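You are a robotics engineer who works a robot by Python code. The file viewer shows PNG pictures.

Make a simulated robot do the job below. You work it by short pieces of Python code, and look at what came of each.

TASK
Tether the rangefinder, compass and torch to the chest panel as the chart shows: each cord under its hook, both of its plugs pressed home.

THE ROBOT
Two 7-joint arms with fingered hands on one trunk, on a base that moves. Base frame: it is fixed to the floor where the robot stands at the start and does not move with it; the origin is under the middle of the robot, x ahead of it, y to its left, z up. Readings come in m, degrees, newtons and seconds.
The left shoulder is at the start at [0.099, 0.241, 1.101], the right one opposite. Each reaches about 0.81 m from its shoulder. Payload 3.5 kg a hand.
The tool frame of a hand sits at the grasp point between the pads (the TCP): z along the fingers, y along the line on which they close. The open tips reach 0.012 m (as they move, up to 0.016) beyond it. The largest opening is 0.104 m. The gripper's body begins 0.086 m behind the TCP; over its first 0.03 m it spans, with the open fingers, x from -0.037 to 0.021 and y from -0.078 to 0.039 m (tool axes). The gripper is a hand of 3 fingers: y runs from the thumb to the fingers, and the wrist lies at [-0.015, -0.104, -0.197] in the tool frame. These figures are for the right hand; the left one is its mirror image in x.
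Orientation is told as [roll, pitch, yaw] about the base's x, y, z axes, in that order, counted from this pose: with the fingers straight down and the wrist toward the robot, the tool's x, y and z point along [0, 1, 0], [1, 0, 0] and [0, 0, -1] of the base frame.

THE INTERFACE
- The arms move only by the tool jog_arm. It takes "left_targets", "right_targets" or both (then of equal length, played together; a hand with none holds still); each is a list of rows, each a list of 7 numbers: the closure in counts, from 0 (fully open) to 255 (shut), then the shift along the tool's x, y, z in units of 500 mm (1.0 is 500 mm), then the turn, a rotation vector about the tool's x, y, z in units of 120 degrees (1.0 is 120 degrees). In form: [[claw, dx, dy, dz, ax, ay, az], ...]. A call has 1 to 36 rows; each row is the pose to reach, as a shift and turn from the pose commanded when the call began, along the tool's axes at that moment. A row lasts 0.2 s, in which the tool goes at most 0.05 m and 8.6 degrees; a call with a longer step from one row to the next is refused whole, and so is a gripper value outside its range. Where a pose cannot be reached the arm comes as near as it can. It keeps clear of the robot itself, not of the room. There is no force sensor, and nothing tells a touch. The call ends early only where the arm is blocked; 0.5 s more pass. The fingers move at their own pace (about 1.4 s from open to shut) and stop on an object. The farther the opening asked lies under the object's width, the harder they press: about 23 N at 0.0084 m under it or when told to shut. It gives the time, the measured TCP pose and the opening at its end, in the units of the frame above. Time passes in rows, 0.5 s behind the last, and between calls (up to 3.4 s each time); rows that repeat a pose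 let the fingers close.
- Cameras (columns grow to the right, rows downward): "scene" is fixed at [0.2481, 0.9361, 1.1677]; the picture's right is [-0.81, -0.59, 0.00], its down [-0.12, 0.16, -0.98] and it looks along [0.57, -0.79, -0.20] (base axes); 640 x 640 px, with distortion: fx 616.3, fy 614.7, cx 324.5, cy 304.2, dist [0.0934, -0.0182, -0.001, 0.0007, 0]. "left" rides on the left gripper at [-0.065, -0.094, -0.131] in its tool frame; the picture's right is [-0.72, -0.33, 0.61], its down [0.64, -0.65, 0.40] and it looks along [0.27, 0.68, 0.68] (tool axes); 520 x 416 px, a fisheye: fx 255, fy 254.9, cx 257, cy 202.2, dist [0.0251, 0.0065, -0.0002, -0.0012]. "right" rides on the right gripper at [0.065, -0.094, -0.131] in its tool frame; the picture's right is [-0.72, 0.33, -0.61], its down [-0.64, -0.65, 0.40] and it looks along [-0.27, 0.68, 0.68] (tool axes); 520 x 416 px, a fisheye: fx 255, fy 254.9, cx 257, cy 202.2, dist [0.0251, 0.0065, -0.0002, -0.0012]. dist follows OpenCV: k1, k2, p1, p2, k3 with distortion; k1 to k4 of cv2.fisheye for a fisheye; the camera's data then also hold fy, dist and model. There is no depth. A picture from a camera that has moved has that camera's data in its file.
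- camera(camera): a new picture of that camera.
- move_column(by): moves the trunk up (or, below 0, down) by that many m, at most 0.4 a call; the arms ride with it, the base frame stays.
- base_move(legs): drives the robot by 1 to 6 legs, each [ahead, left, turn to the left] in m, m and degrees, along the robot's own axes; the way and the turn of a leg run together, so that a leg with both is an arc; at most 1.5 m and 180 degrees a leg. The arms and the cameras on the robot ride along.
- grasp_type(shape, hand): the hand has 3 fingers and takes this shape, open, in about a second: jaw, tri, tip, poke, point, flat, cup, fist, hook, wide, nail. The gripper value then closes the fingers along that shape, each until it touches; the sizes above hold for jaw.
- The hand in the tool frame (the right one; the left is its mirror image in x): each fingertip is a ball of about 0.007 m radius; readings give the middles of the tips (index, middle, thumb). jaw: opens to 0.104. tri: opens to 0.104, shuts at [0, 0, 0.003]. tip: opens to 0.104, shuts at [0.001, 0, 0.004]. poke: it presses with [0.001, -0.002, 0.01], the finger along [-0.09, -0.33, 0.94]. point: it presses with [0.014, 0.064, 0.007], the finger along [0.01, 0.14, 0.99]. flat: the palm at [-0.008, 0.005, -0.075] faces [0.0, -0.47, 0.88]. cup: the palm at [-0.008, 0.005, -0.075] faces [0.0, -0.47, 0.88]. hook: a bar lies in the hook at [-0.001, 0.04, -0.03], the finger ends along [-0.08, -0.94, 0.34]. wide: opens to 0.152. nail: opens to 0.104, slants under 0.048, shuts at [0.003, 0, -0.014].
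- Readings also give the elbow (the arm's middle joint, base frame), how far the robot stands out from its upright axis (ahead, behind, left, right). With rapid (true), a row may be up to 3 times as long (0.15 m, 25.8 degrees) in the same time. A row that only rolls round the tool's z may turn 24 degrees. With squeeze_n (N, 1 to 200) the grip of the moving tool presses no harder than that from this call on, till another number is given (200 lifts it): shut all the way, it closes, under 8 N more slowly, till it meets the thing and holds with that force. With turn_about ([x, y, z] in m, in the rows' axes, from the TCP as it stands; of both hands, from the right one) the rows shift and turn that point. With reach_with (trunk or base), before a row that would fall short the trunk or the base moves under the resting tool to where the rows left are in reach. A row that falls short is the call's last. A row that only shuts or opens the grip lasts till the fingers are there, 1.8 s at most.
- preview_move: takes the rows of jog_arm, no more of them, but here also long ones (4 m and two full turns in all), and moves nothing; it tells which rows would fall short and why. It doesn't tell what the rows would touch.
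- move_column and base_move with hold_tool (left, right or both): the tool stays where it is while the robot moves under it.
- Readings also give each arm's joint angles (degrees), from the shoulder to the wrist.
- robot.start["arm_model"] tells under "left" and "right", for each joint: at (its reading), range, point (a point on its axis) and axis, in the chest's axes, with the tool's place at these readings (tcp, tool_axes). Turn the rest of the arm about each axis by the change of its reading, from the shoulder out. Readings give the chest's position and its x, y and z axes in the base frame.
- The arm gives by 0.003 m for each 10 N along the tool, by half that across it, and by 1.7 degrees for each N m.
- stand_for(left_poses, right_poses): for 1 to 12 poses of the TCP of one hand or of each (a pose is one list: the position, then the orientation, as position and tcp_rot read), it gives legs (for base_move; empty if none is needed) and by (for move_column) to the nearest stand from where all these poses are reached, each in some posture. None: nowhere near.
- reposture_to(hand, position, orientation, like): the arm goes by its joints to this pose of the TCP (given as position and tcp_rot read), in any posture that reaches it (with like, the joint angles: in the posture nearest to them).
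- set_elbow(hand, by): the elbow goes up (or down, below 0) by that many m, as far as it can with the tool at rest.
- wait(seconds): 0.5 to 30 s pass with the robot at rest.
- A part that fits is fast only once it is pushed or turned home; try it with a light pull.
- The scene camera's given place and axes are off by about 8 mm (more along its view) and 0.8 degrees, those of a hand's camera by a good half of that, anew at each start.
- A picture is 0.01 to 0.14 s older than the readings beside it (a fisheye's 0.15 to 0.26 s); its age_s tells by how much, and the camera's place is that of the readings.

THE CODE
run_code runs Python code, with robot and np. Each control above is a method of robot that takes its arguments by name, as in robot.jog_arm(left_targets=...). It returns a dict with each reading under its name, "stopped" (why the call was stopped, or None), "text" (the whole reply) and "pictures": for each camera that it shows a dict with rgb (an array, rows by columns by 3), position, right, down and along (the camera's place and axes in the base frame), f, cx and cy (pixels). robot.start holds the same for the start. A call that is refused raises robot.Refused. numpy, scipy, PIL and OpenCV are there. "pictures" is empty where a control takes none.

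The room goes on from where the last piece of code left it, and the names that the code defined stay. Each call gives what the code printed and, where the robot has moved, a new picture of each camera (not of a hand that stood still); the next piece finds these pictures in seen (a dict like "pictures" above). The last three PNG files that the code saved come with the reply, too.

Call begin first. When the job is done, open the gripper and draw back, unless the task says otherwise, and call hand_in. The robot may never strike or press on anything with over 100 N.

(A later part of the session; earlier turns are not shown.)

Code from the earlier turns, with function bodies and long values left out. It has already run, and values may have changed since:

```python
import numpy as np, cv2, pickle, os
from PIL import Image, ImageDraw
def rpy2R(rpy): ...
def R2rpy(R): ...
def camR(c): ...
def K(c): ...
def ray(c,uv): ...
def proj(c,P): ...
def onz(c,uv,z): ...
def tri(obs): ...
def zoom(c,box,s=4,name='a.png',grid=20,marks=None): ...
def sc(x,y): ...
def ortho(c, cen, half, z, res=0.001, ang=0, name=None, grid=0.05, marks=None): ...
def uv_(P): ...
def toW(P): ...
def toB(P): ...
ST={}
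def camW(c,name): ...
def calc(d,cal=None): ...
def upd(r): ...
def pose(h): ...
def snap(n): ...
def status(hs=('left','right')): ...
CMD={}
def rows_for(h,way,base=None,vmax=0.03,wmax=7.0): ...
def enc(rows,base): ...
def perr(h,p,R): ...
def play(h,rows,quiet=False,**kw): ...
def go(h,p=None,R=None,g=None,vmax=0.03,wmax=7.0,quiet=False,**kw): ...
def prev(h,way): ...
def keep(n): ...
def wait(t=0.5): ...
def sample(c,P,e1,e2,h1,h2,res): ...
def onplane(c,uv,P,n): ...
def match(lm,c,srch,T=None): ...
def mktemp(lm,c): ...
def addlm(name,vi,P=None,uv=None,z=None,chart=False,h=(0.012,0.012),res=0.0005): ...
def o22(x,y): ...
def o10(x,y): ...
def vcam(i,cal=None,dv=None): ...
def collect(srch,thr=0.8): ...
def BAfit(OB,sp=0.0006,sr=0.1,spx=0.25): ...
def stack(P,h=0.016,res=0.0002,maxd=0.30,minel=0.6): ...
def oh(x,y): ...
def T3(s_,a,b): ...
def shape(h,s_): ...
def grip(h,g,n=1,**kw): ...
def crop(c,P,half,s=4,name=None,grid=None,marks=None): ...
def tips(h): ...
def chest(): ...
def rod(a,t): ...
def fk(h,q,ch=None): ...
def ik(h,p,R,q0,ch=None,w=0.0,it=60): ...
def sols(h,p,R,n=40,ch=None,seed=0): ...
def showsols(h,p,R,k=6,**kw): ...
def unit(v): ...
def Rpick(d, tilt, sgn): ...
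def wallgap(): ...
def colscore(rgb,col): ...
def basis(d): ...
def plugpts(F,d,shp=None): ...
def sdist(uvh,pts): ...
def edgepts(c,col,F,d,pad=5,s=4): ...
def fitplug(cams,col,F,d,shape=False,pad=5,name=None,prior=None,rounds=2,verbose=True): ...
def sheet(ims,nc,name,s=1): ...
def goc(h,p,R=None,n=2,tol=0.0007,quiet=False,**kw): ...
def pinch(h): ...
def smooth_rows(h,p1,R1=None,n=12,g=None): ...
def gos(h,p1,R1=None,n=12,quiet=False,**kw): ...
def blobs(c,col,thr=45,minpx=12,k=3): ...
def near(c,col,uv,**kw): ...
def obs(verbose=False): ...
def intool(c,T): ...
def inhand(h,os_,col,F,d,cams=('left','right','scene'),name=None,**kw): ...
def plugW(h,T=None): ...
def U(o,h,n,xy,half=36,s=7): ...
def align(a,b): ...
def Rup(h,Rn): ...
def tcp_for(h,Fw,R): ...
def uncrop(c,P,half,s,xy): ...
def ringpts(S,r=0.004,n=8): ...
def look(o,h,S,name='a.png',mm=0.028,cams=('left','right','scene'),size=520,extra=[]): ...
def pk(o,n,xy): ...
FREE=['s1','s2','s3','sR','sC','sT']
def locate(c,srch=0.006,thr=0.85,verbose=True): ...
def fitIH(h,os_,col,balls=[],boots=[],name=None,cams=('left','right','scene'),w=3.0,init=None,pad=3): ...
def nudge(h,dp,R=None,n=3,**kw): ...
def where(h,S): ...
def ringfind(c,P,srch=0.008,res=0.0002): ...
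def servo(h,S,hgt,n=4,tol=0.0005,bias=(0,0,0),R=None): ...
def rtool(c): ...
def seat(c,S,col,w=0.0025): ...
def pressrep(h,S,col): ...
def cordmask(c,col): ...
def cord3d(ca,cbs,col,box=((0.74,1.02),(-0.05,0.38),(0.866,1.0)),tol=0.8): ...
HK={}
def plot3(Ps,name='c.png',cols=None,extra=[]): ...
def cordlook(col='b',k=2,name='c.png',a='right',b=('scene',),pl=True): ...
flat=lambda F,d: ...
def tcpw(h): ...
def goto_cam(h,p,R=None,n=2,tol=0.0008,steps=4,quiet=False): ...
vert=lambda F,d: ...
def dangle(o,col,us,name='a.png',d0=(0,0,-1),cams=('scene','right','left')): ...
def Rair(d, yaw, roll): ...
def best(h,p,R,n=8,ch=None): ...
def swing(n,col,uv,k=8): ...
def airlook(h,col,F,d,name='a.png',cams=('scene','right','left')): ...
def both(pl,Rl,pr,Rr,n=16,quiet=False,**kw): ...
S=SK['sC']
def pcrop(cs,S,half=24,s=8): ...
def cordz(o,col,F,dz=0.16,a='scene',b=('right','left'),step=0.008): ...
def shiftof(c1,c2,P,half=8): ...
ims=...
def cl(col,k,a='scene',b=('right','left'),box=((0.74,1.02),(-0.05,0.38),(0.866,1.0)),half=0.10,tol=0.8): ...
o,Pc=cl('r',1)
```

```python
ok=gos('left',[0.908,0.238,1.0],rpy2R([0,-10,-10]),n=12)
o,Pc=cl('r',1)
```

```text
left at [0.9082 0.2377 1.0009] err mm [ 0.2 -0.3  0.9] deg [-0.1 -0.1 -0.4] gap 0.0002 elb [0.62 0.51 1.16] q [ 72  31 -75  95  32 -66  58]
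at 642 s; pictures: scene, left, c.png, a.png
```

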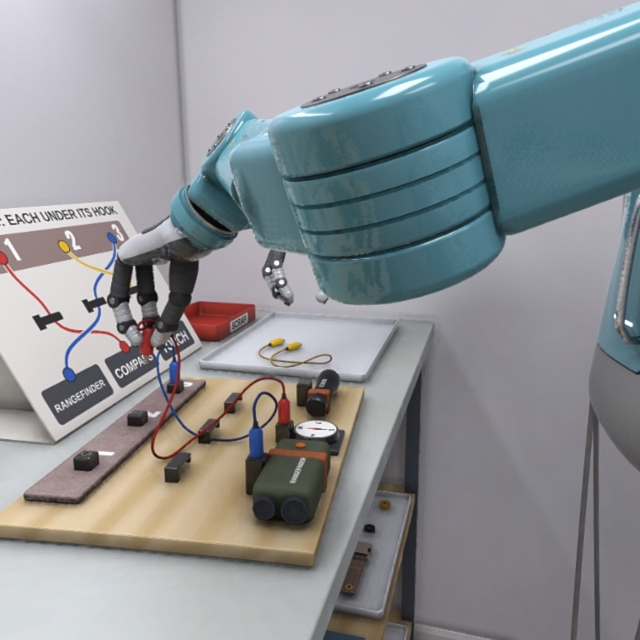

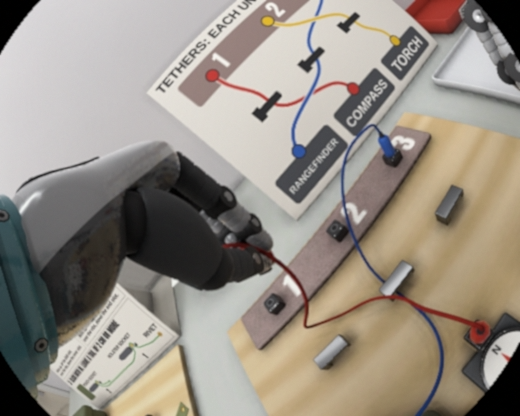

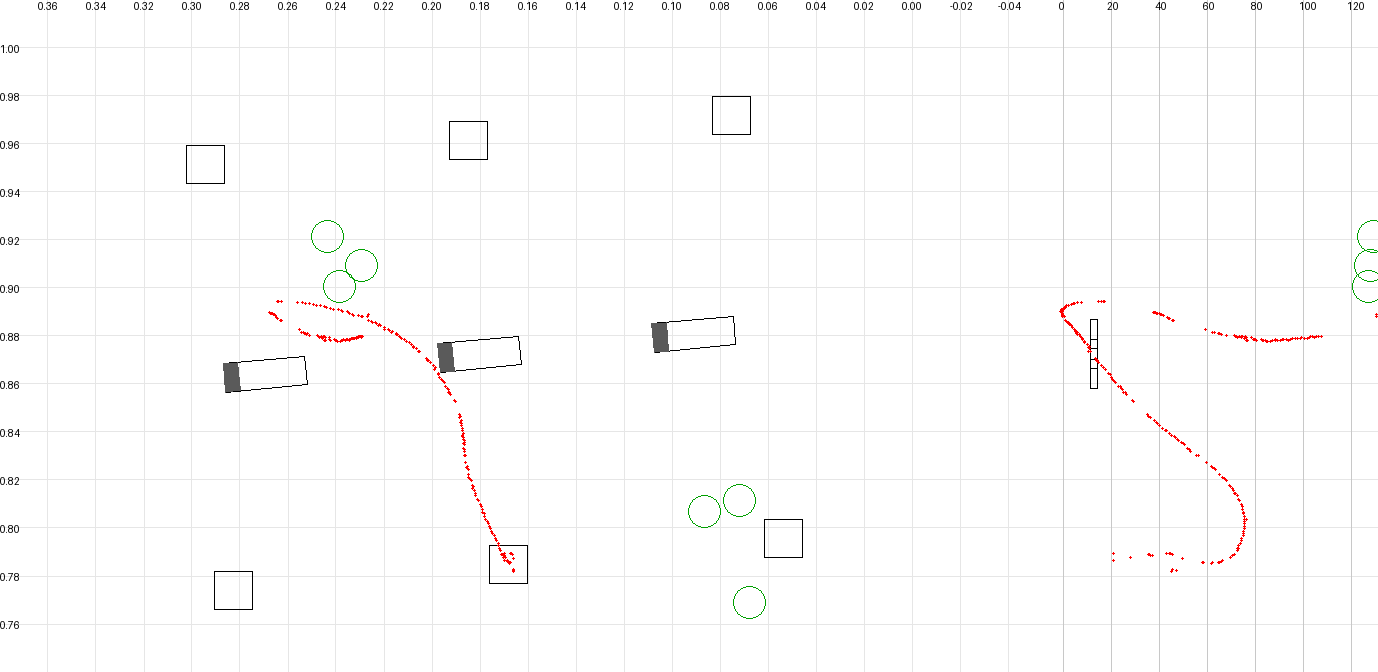

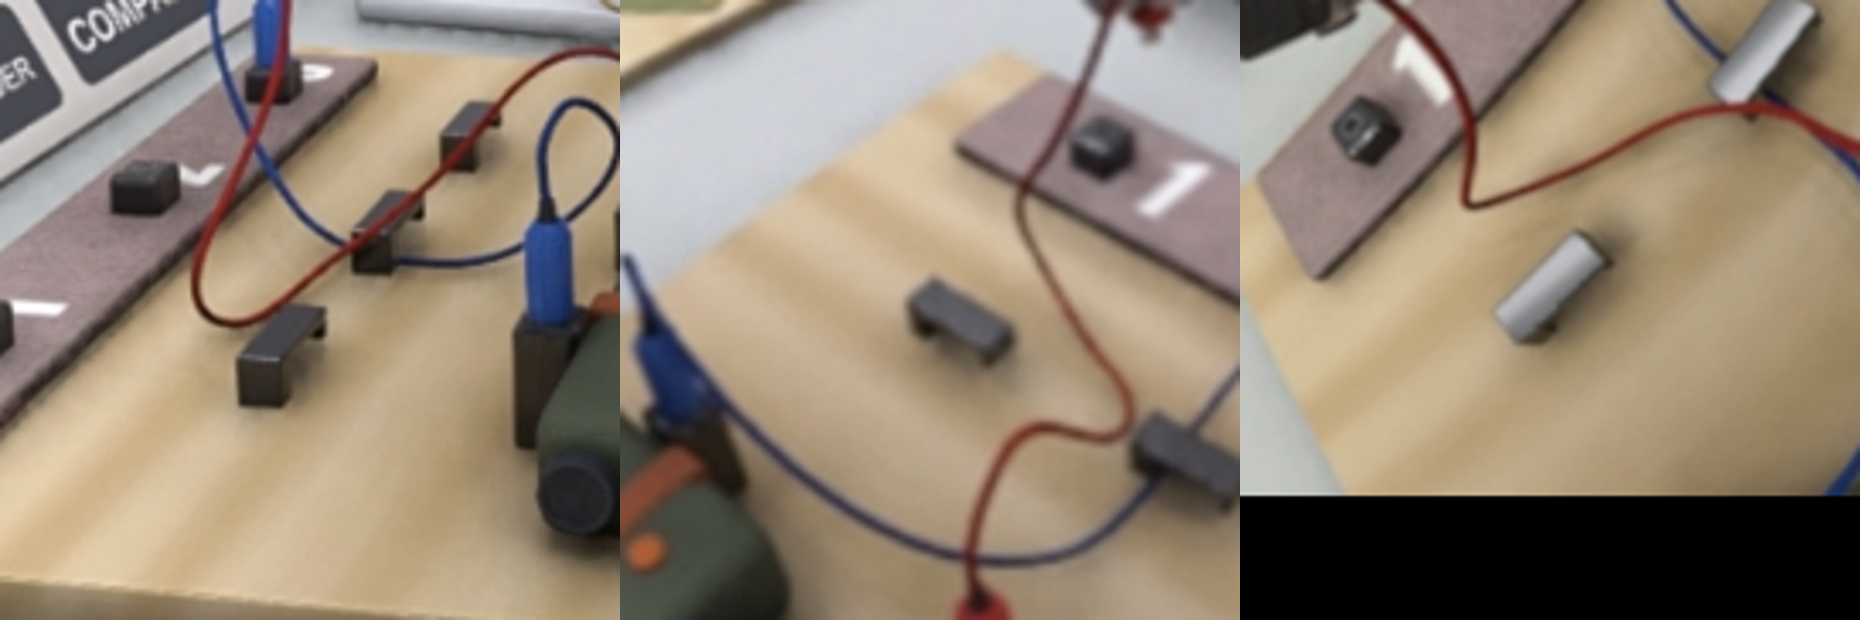

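```python
ok=gos('left',[0.895,0.30,0.975],rpy2R([0,-10,0]),n=12)
o,Pc=cl('r',1)
```

```text
left at [0.8942 0.2993 0.9748] err mm [-0.8 -0.7 -0.2] deg [-0.2  0.  -0.2] gap 0.0002 elb [0.59 0.54 1.16] q [ 68  38 -75 101  27 -69  67]
at 645 s; pictures: scene, left, c.png, a.png
```

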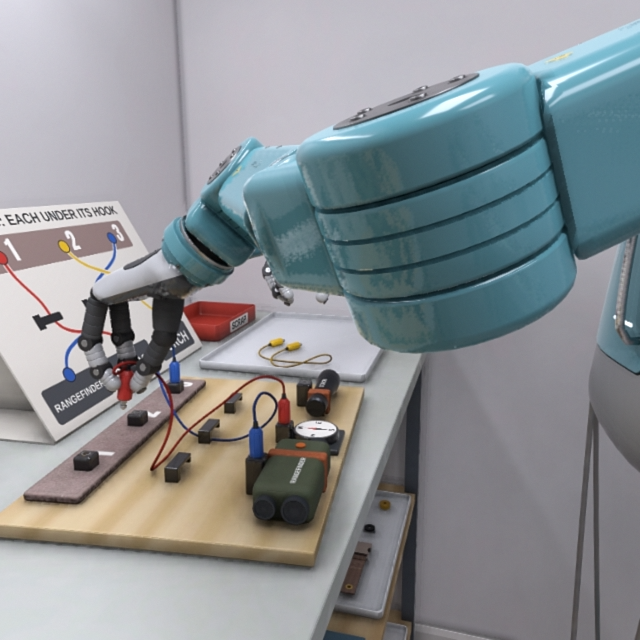

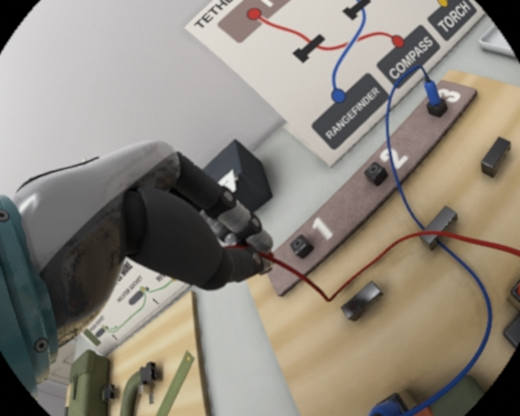

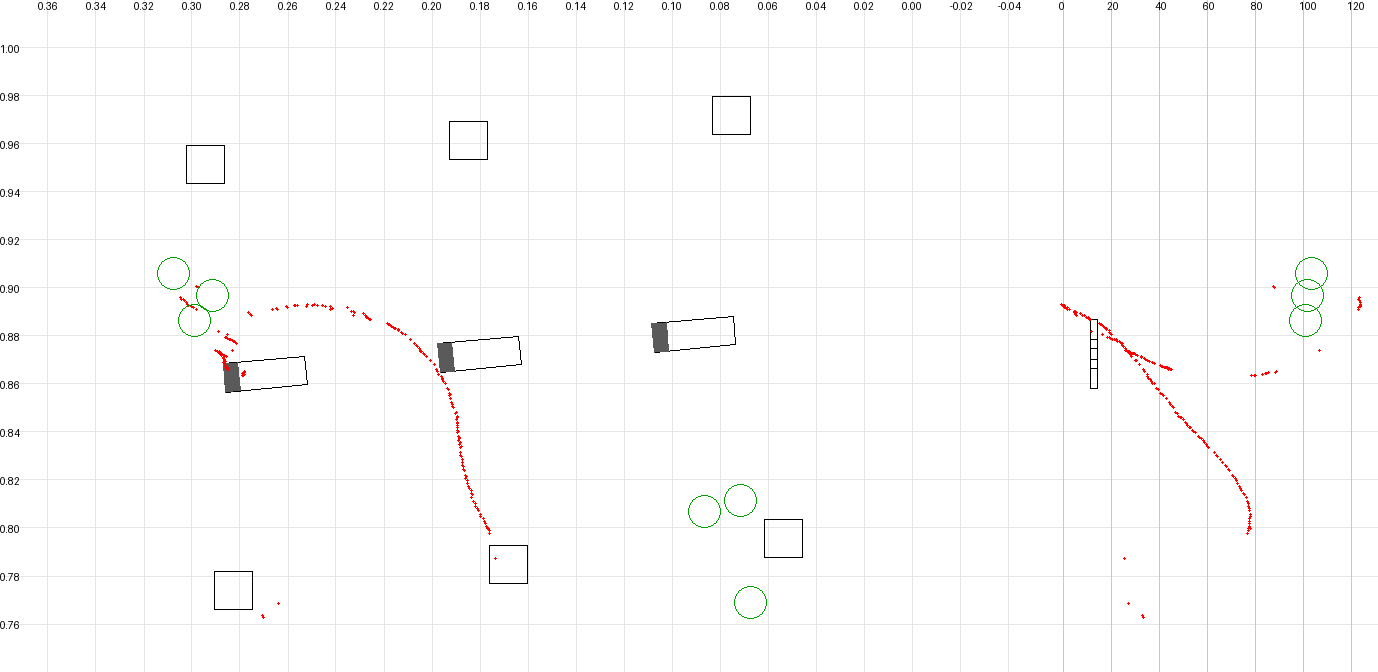

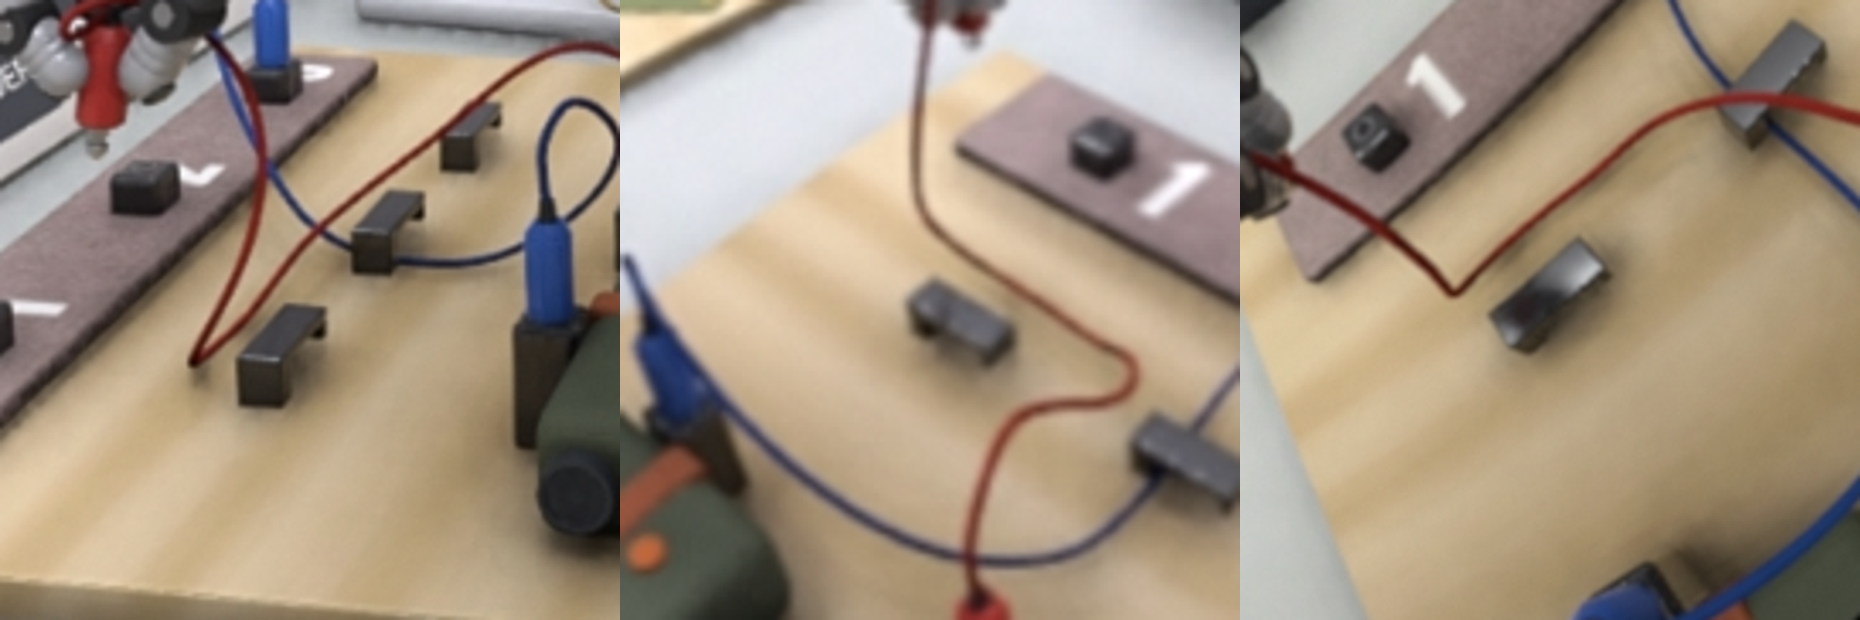

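```python
for yw in(90,105,120):
    for rl in(0,-15):
        R=rpy2R([rl,0,yw]); print(yw,rl,'z',np.round(R[:,2],2),best('right',[0.843,0.25,0.88],R,n=10),best('right',[0.84,0.19,0.93],R,n=10))
for yw in(-30,-50):
    R=rpy2R([0,0,yw]); print(yw,best('right',[0.843,0.25,0.88],R,n=10))
cp,cR=chest()
for dx,dy,dz in((0.05,0,0),(0,0.1,0),(0.05,0.1,0),(0.05,0.1,-0.05)):
    print(dx,dy,dz,[best('right',[0.843,0.25,0.88],rpy2R([0,0,yw]),n=10,ch=(cp+[dx,dy,dz],cR)) for yw in(105,120)])
print(ST['stands out'])
```

```text
90 0 z [ 0.  0. -1.] None (28, [80, 5, -91, 53, 109, -54, -53])
90 -15 z [ 0.26 -0.   -0.97] (21, [72, -2, -90, 54, 85, -39, -45]) (36, [78, 13, -91, 73, 84, -42, -38])
105 0 z [ 0.  0. -1.] None (19, [81, -4, -94, 34, 122, -66, -79])
105 -15 z [ 0.25  0.07 -0.97] (16, [75, -7, -96, 40, 113, -45, -79]) (32, [83, 9, -98, 64, 111, -44, -69])
120 0 z [ 0.  0. -1.] None None
120 -15 z [ 0.22  0.13 -0.97] None (27, [80, 4, -91, 50, 117, -59, -92])
-30 None
-50 None
0.05 0 0 [(13, [74, -10, -91, 36, 112, -58, -72]), None]
0 0.1 0 [(21, [75, -2, -89, 29, 117, -67, -86]), None]
0.05 0.1 0 [(34, [76, 11, -95, 60, 114, -55, -70]), (27, [74, 4, -89, 46, -66, 70, 92])]
0.05 0.1 -0.05 [(37, [81, 14, -94, 67, 114, -58, -64]), (31, [80, 8, -91, 54, 117, -71, -82])]
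[0.627, 0.24, 0.476, 0.499]
at 645 s; pictures: none, as the robot has not moved
```

```python
upd(robot.set_elbow(hand='left',by=0.05)); CMD.clear()
gos('left',[0.915,0.335,0.972],rpy2R([0,-10,-20]),n=12)
shape('right','tip'); grip('right',255,n=10,squeeze_n=1.5)
Rc=rpy2R([-12,0,98])
prev('right',[([0.80,0.10,1.03],rpy2R([10,0,60])),([0.835,0.17,1.0],Rc),([0.84,0.19,0.93],Rc),([0.843,0.235,0.88],Rc),([0.843,0.265,0.88],Rc)])
ok=gos('right',[0.80,0.10,1.03],rpy2R([10,0,60]),n=10) and gos('right',[0.835,0.17,1.0],Rc,n=10)
o,Pc=cl('r',1); status()
```

```text
left at [0.9145 0.3349 0.9707] err mm [-0.5 -0.1 -1.3] deg [0.1 0.2 0. ] gap 0.0002 elb [0.59 0.57 1.22] q [ 84  46 -96  92  48 -38  47]
right g 255 gap 0.0091 tips [[1.2, 16.4, 5.6], [-9.8, -4.3, -47.3], [0.2, -9.2, 3.8]]
12 every row is in reach
right fingertips at the last pose, as now bent (base frame): [[0.68, 0.567, 0.875], [0.688, 0.55, 0.928], [0.691, 0.546, 0.877]]
right at [0.7993 0.1004 1.0299] err mm [-0.7  0.4 -0.1] deg [-0.1  0.1 -0. ] gap 0.0001 elb [ 0.62 -0.23  1.17] q [ 73  30 -66  93  82 -66   0]
right at [0.8344 0.17   1.0022] err mm [-0.6  0.   2.2] deg [-0.   0.1  0.1] gap 0.0001 elb [ 0.64 -0.15  1.17] q [ 74  14 -69  75  85 -65 -50]
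left [0.9145 0.3347 0.9709] rpy [ -0.1  -9.8 -20. ] gap 0.0002 tri elb [0.589 0.575 1.219] q [84.2, 46.2, -96.3, 92.1, 48.4, -37.8, 47.1]
right [0.8344 0.17   1.0022] rpy [-11.9   0.   98.1] gap 0.0001 tip elb [ 0.644 -0.148  1.165] q [73.9, 13.7, -69.0, 74.7, 84.8, -64.8, -49.8]
t 661.4 base [0.3119 0.1365] -0.2 chest [0.3425 0.1365 1.2647] travel [-0.358, 0.396]
at 661 s; pictures: scene, right, left, c.png, a.png
```

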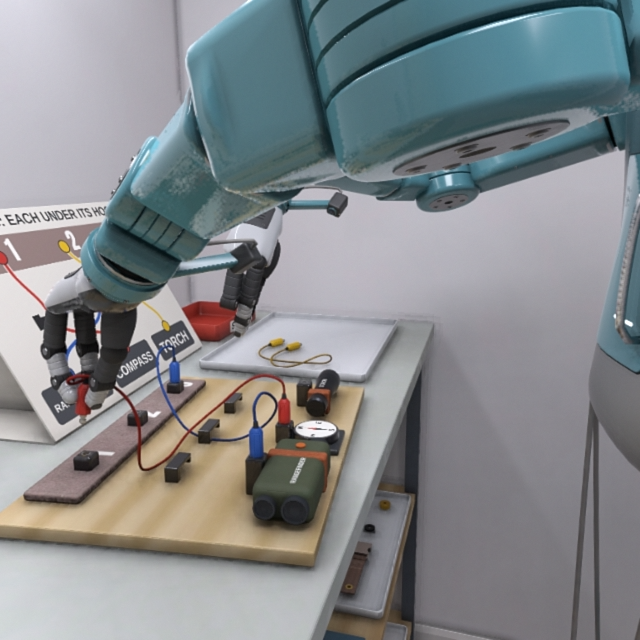

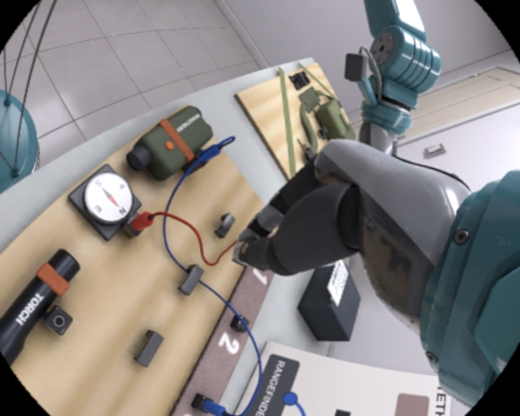

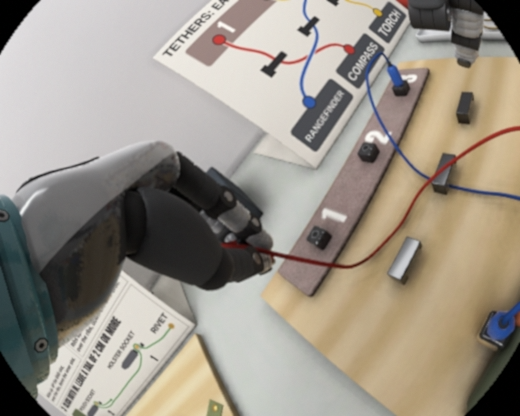

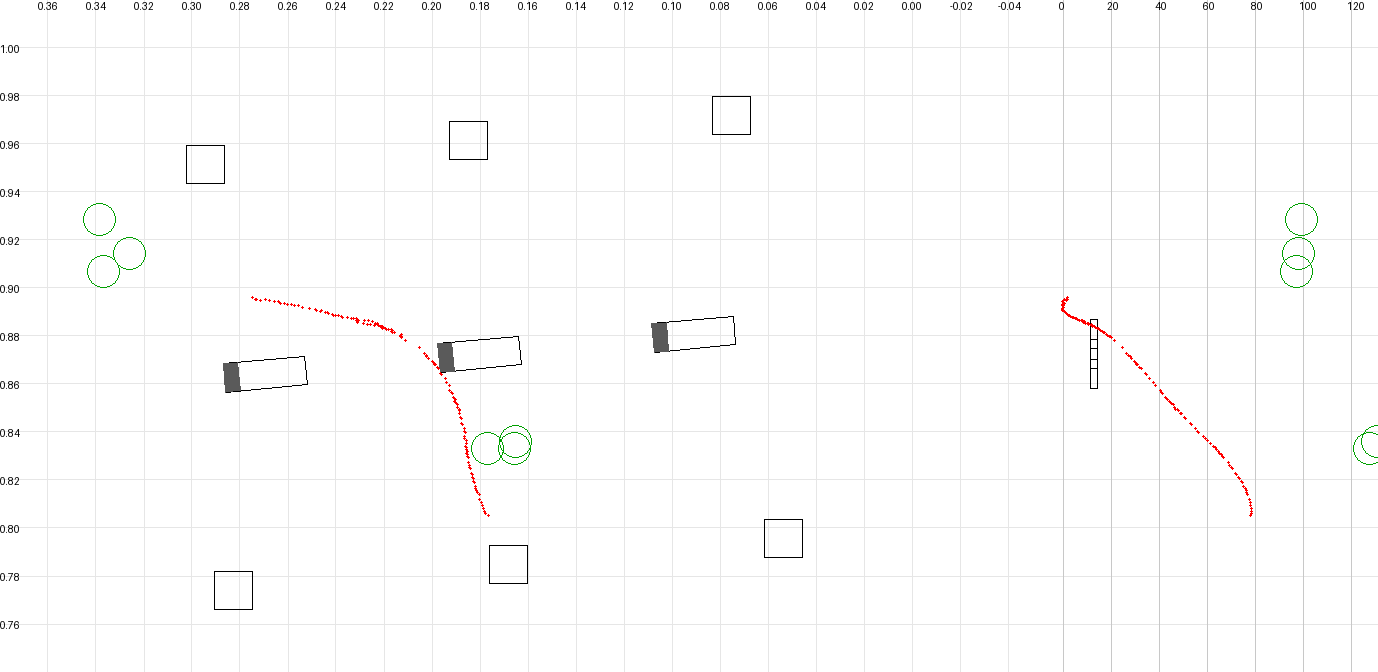

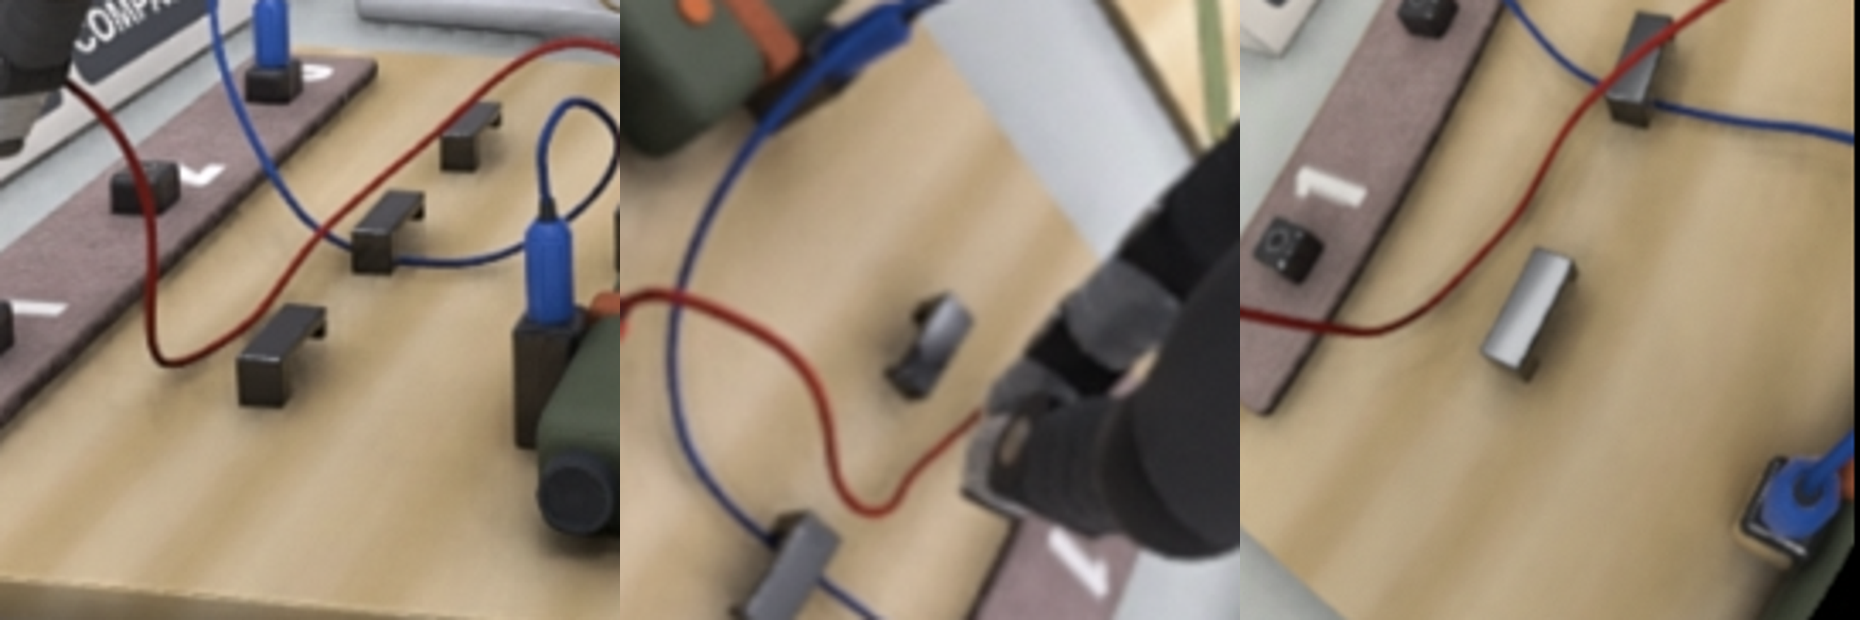

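```python
print(np.round(np.array(ST['right_fingertips'])*1000,1).tolist())
m=abs(Pc[:,0]-0.845)<0.003; print(Pc[m].mean(0))
def cage(h,P,R,n=6,cam=True):
    p=np.array(P)-R@pinch(h)
    if cam: goto_cam(h,p,R,steps=n,n=1,quiet=True)
    else: gos(h,p,R,n=n,quiet=True)
    T,c=tcpw(h); print('cage at',T[0]+T[1]@pinch(h),'lm',c.get('nlm'),np.round(np.array(ST[h+'_fingertips'])[[0,2]]*1000,1).tolist())
def cagelook(h,name='a.png',half=0.05):
    o=obs(); P=o['T'+h][0]+o['T'+h][1]@pinch(h); ims=[]
    for n in('scene','right','left'):
        c=o[n]; hf=int(np.clip(half*c['f']/np.linalg.norm(c['position']-P),20,140)); ims.append(crop(c,P,hf,6).resize((620,620),Image.BICUBIC))
    sheet(ims,3,name); return o
cage('right',[0.85,0.1885,0.945],Rc)
o=cagelook('right','b.png')
cage('right',[0.849,0.1885,0.915],Rc,n=8)
o=cagelook('right')
```

```text
[[1.3, 6.8, 5.5], [-8.7, -4.3, -49.4], [-0.5, -5.1, 2.7]]
[0.8456 0.1879 0.9199]
cage at [0.8503 0.1883 0.944 ] lm 5 [[1.3, 6.8, 5.5], [-0.5, -5.1, 2.7]]
cage at [0.8497 0.189  0.914 ] lm 5 [[1.3, 6.8, 5.5], [-0.5, -5.1, 2.7]]
at 666 s; pictures: scene, right, b.png, a.png
```

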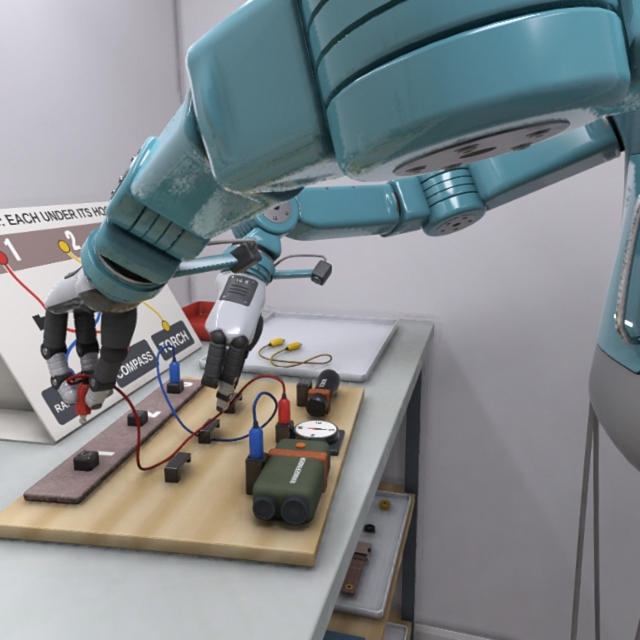

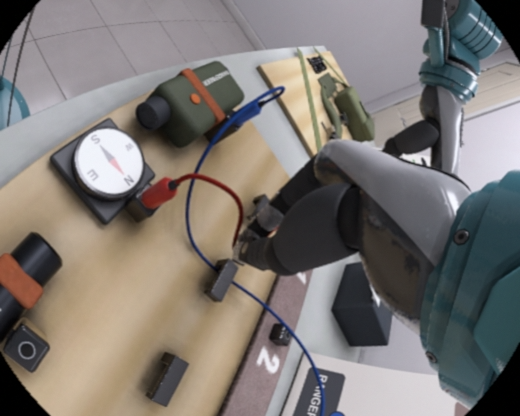

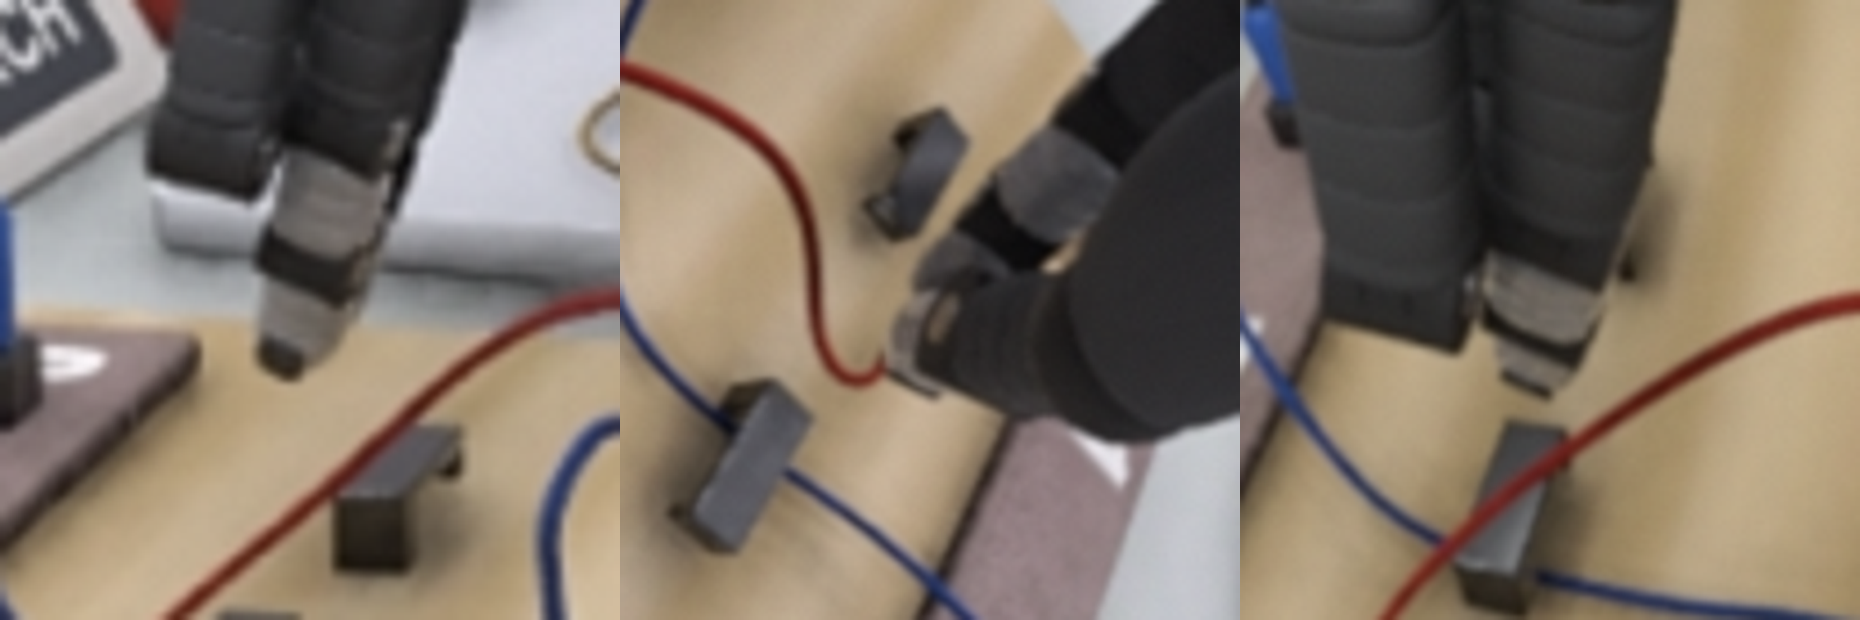

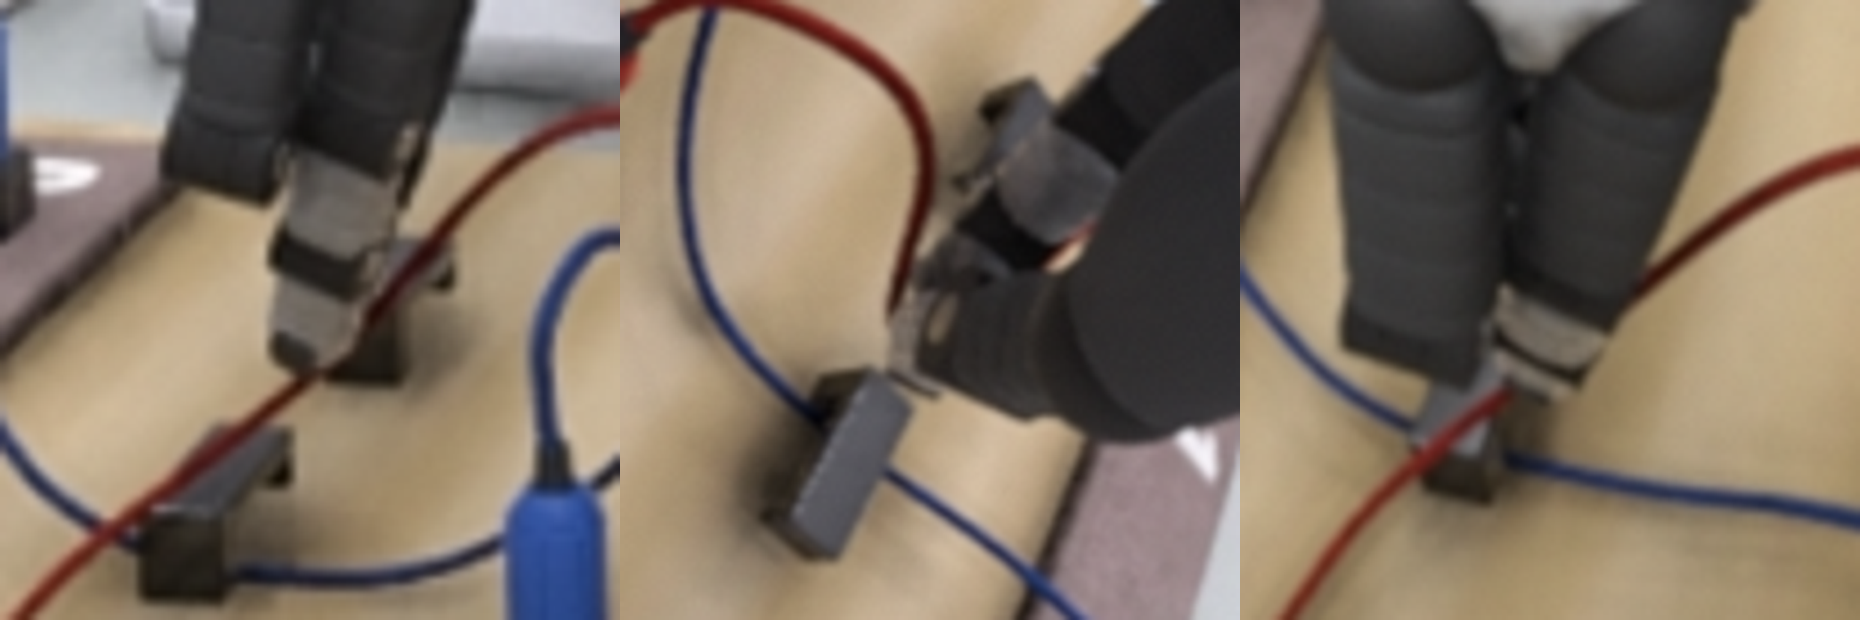

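```python
Rc2=rpy2R([-12,-15,105])
cage('right',[0.848,0.196,0.899],Rc2,n=6,cam=False)
o=cagelook('right','b.png')
cage('right',[0.845,0.222,0.884],Rc2,n=8,cam=False)
o,Pc=cl('r',1)
```

```text
cage at [0.8489 0.1962 0.8984] lm 4 [[1.3, 6.8, 5.5], [-0.5, -5.1, 2.7]]
cage at [0.8455 0.2222 0.8843] lm 3 [[1.3, 6.8, 5.5], [-0.5, -5.1, 2.7]]
at 670 s; pictures: scene, right, b.png, c.png, a.png
```

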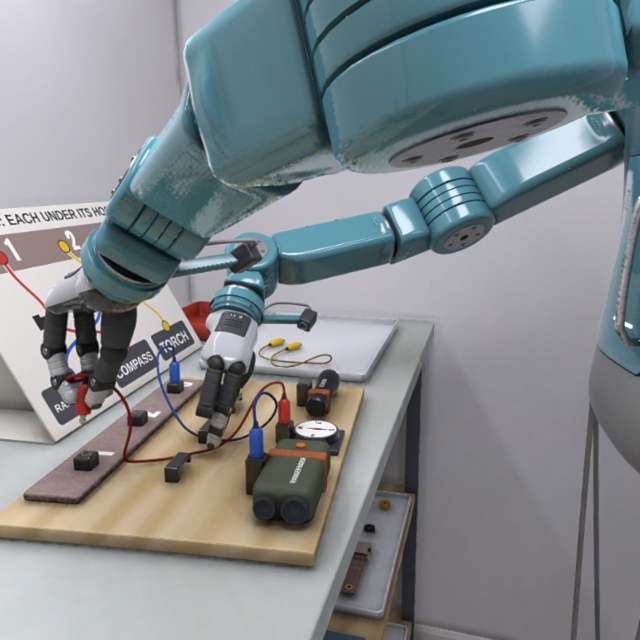

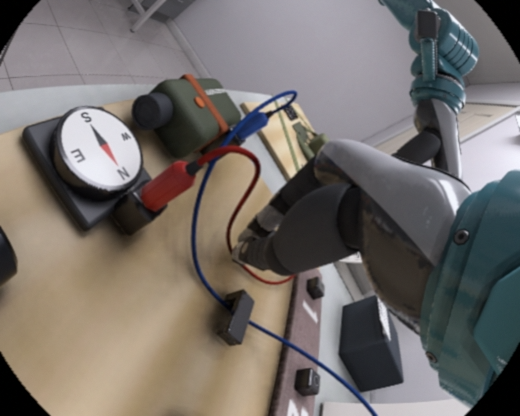

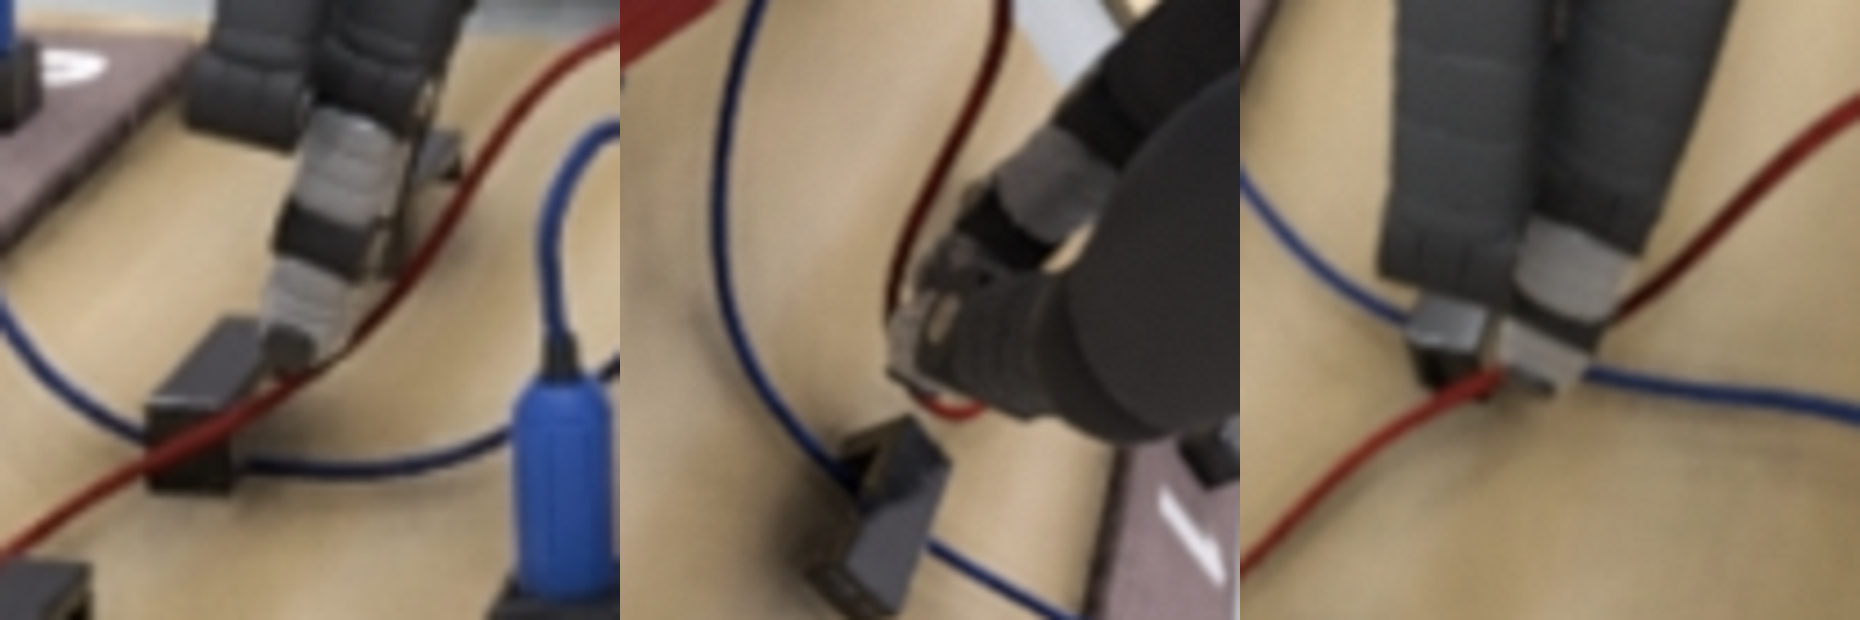

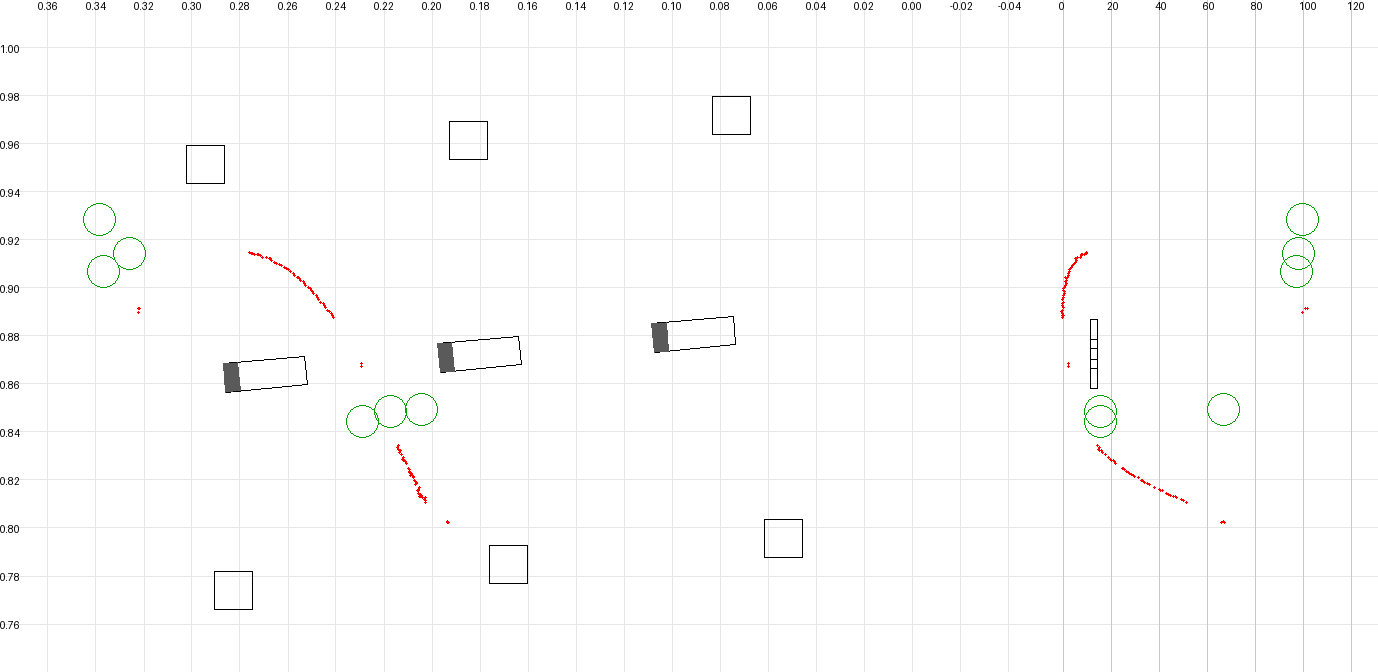

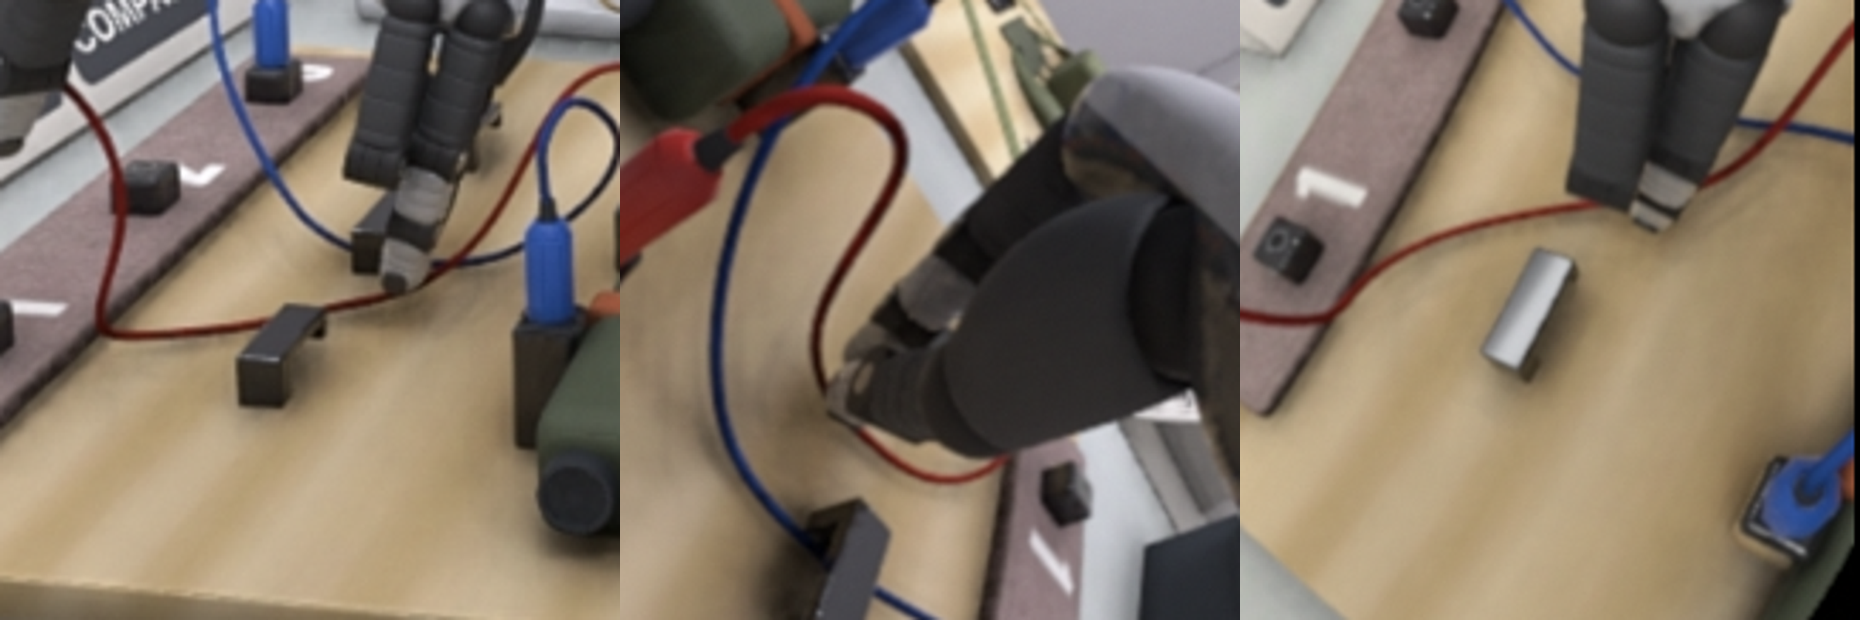

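```python
cage('right',[0.8435,0.232,0.8795],Rc2,n=5,cam=False)
pr_=np.array([0.8425,0.256,0.8795])-Rc2@pinch('right')
ok=both([0.912,0.365,0.965],rpy2R([0,-10,-20]),pr_,Rc2,n=12)
o,Pc=cl('r',1,half=0.06)
```

```text
cage at [0.844  0.2315 0.8799] lm 3 [[1.3, 6.8, 5.5], [-0.5, -5.1, 2.7]]
left at [0.9129 0.3649 0.9655] err [ 0.9 -0.1  0.5] elb [0.57 0.59 1.22] q [ 85  50 -98  92  51 -34  44] tips [[-8.0, 2.1, 4.5], [8.3, 11.2, 4.6], [-0.4, -8.5, 3.5]]
right at [0.8438 0.2559 0.8817] err [ 1.3  1.9 -1.5] elb [ 0.62 -0.02  1.14] q [  69  -11  -76   20  120  -56 -102] tips [[1.3, 6.8, 5.5], [-8.7, -4.3, -49.4], [-0.5, -5.1, 2.7]]
at 674 s; pictures: scene, right, left, c.png, a.png
```

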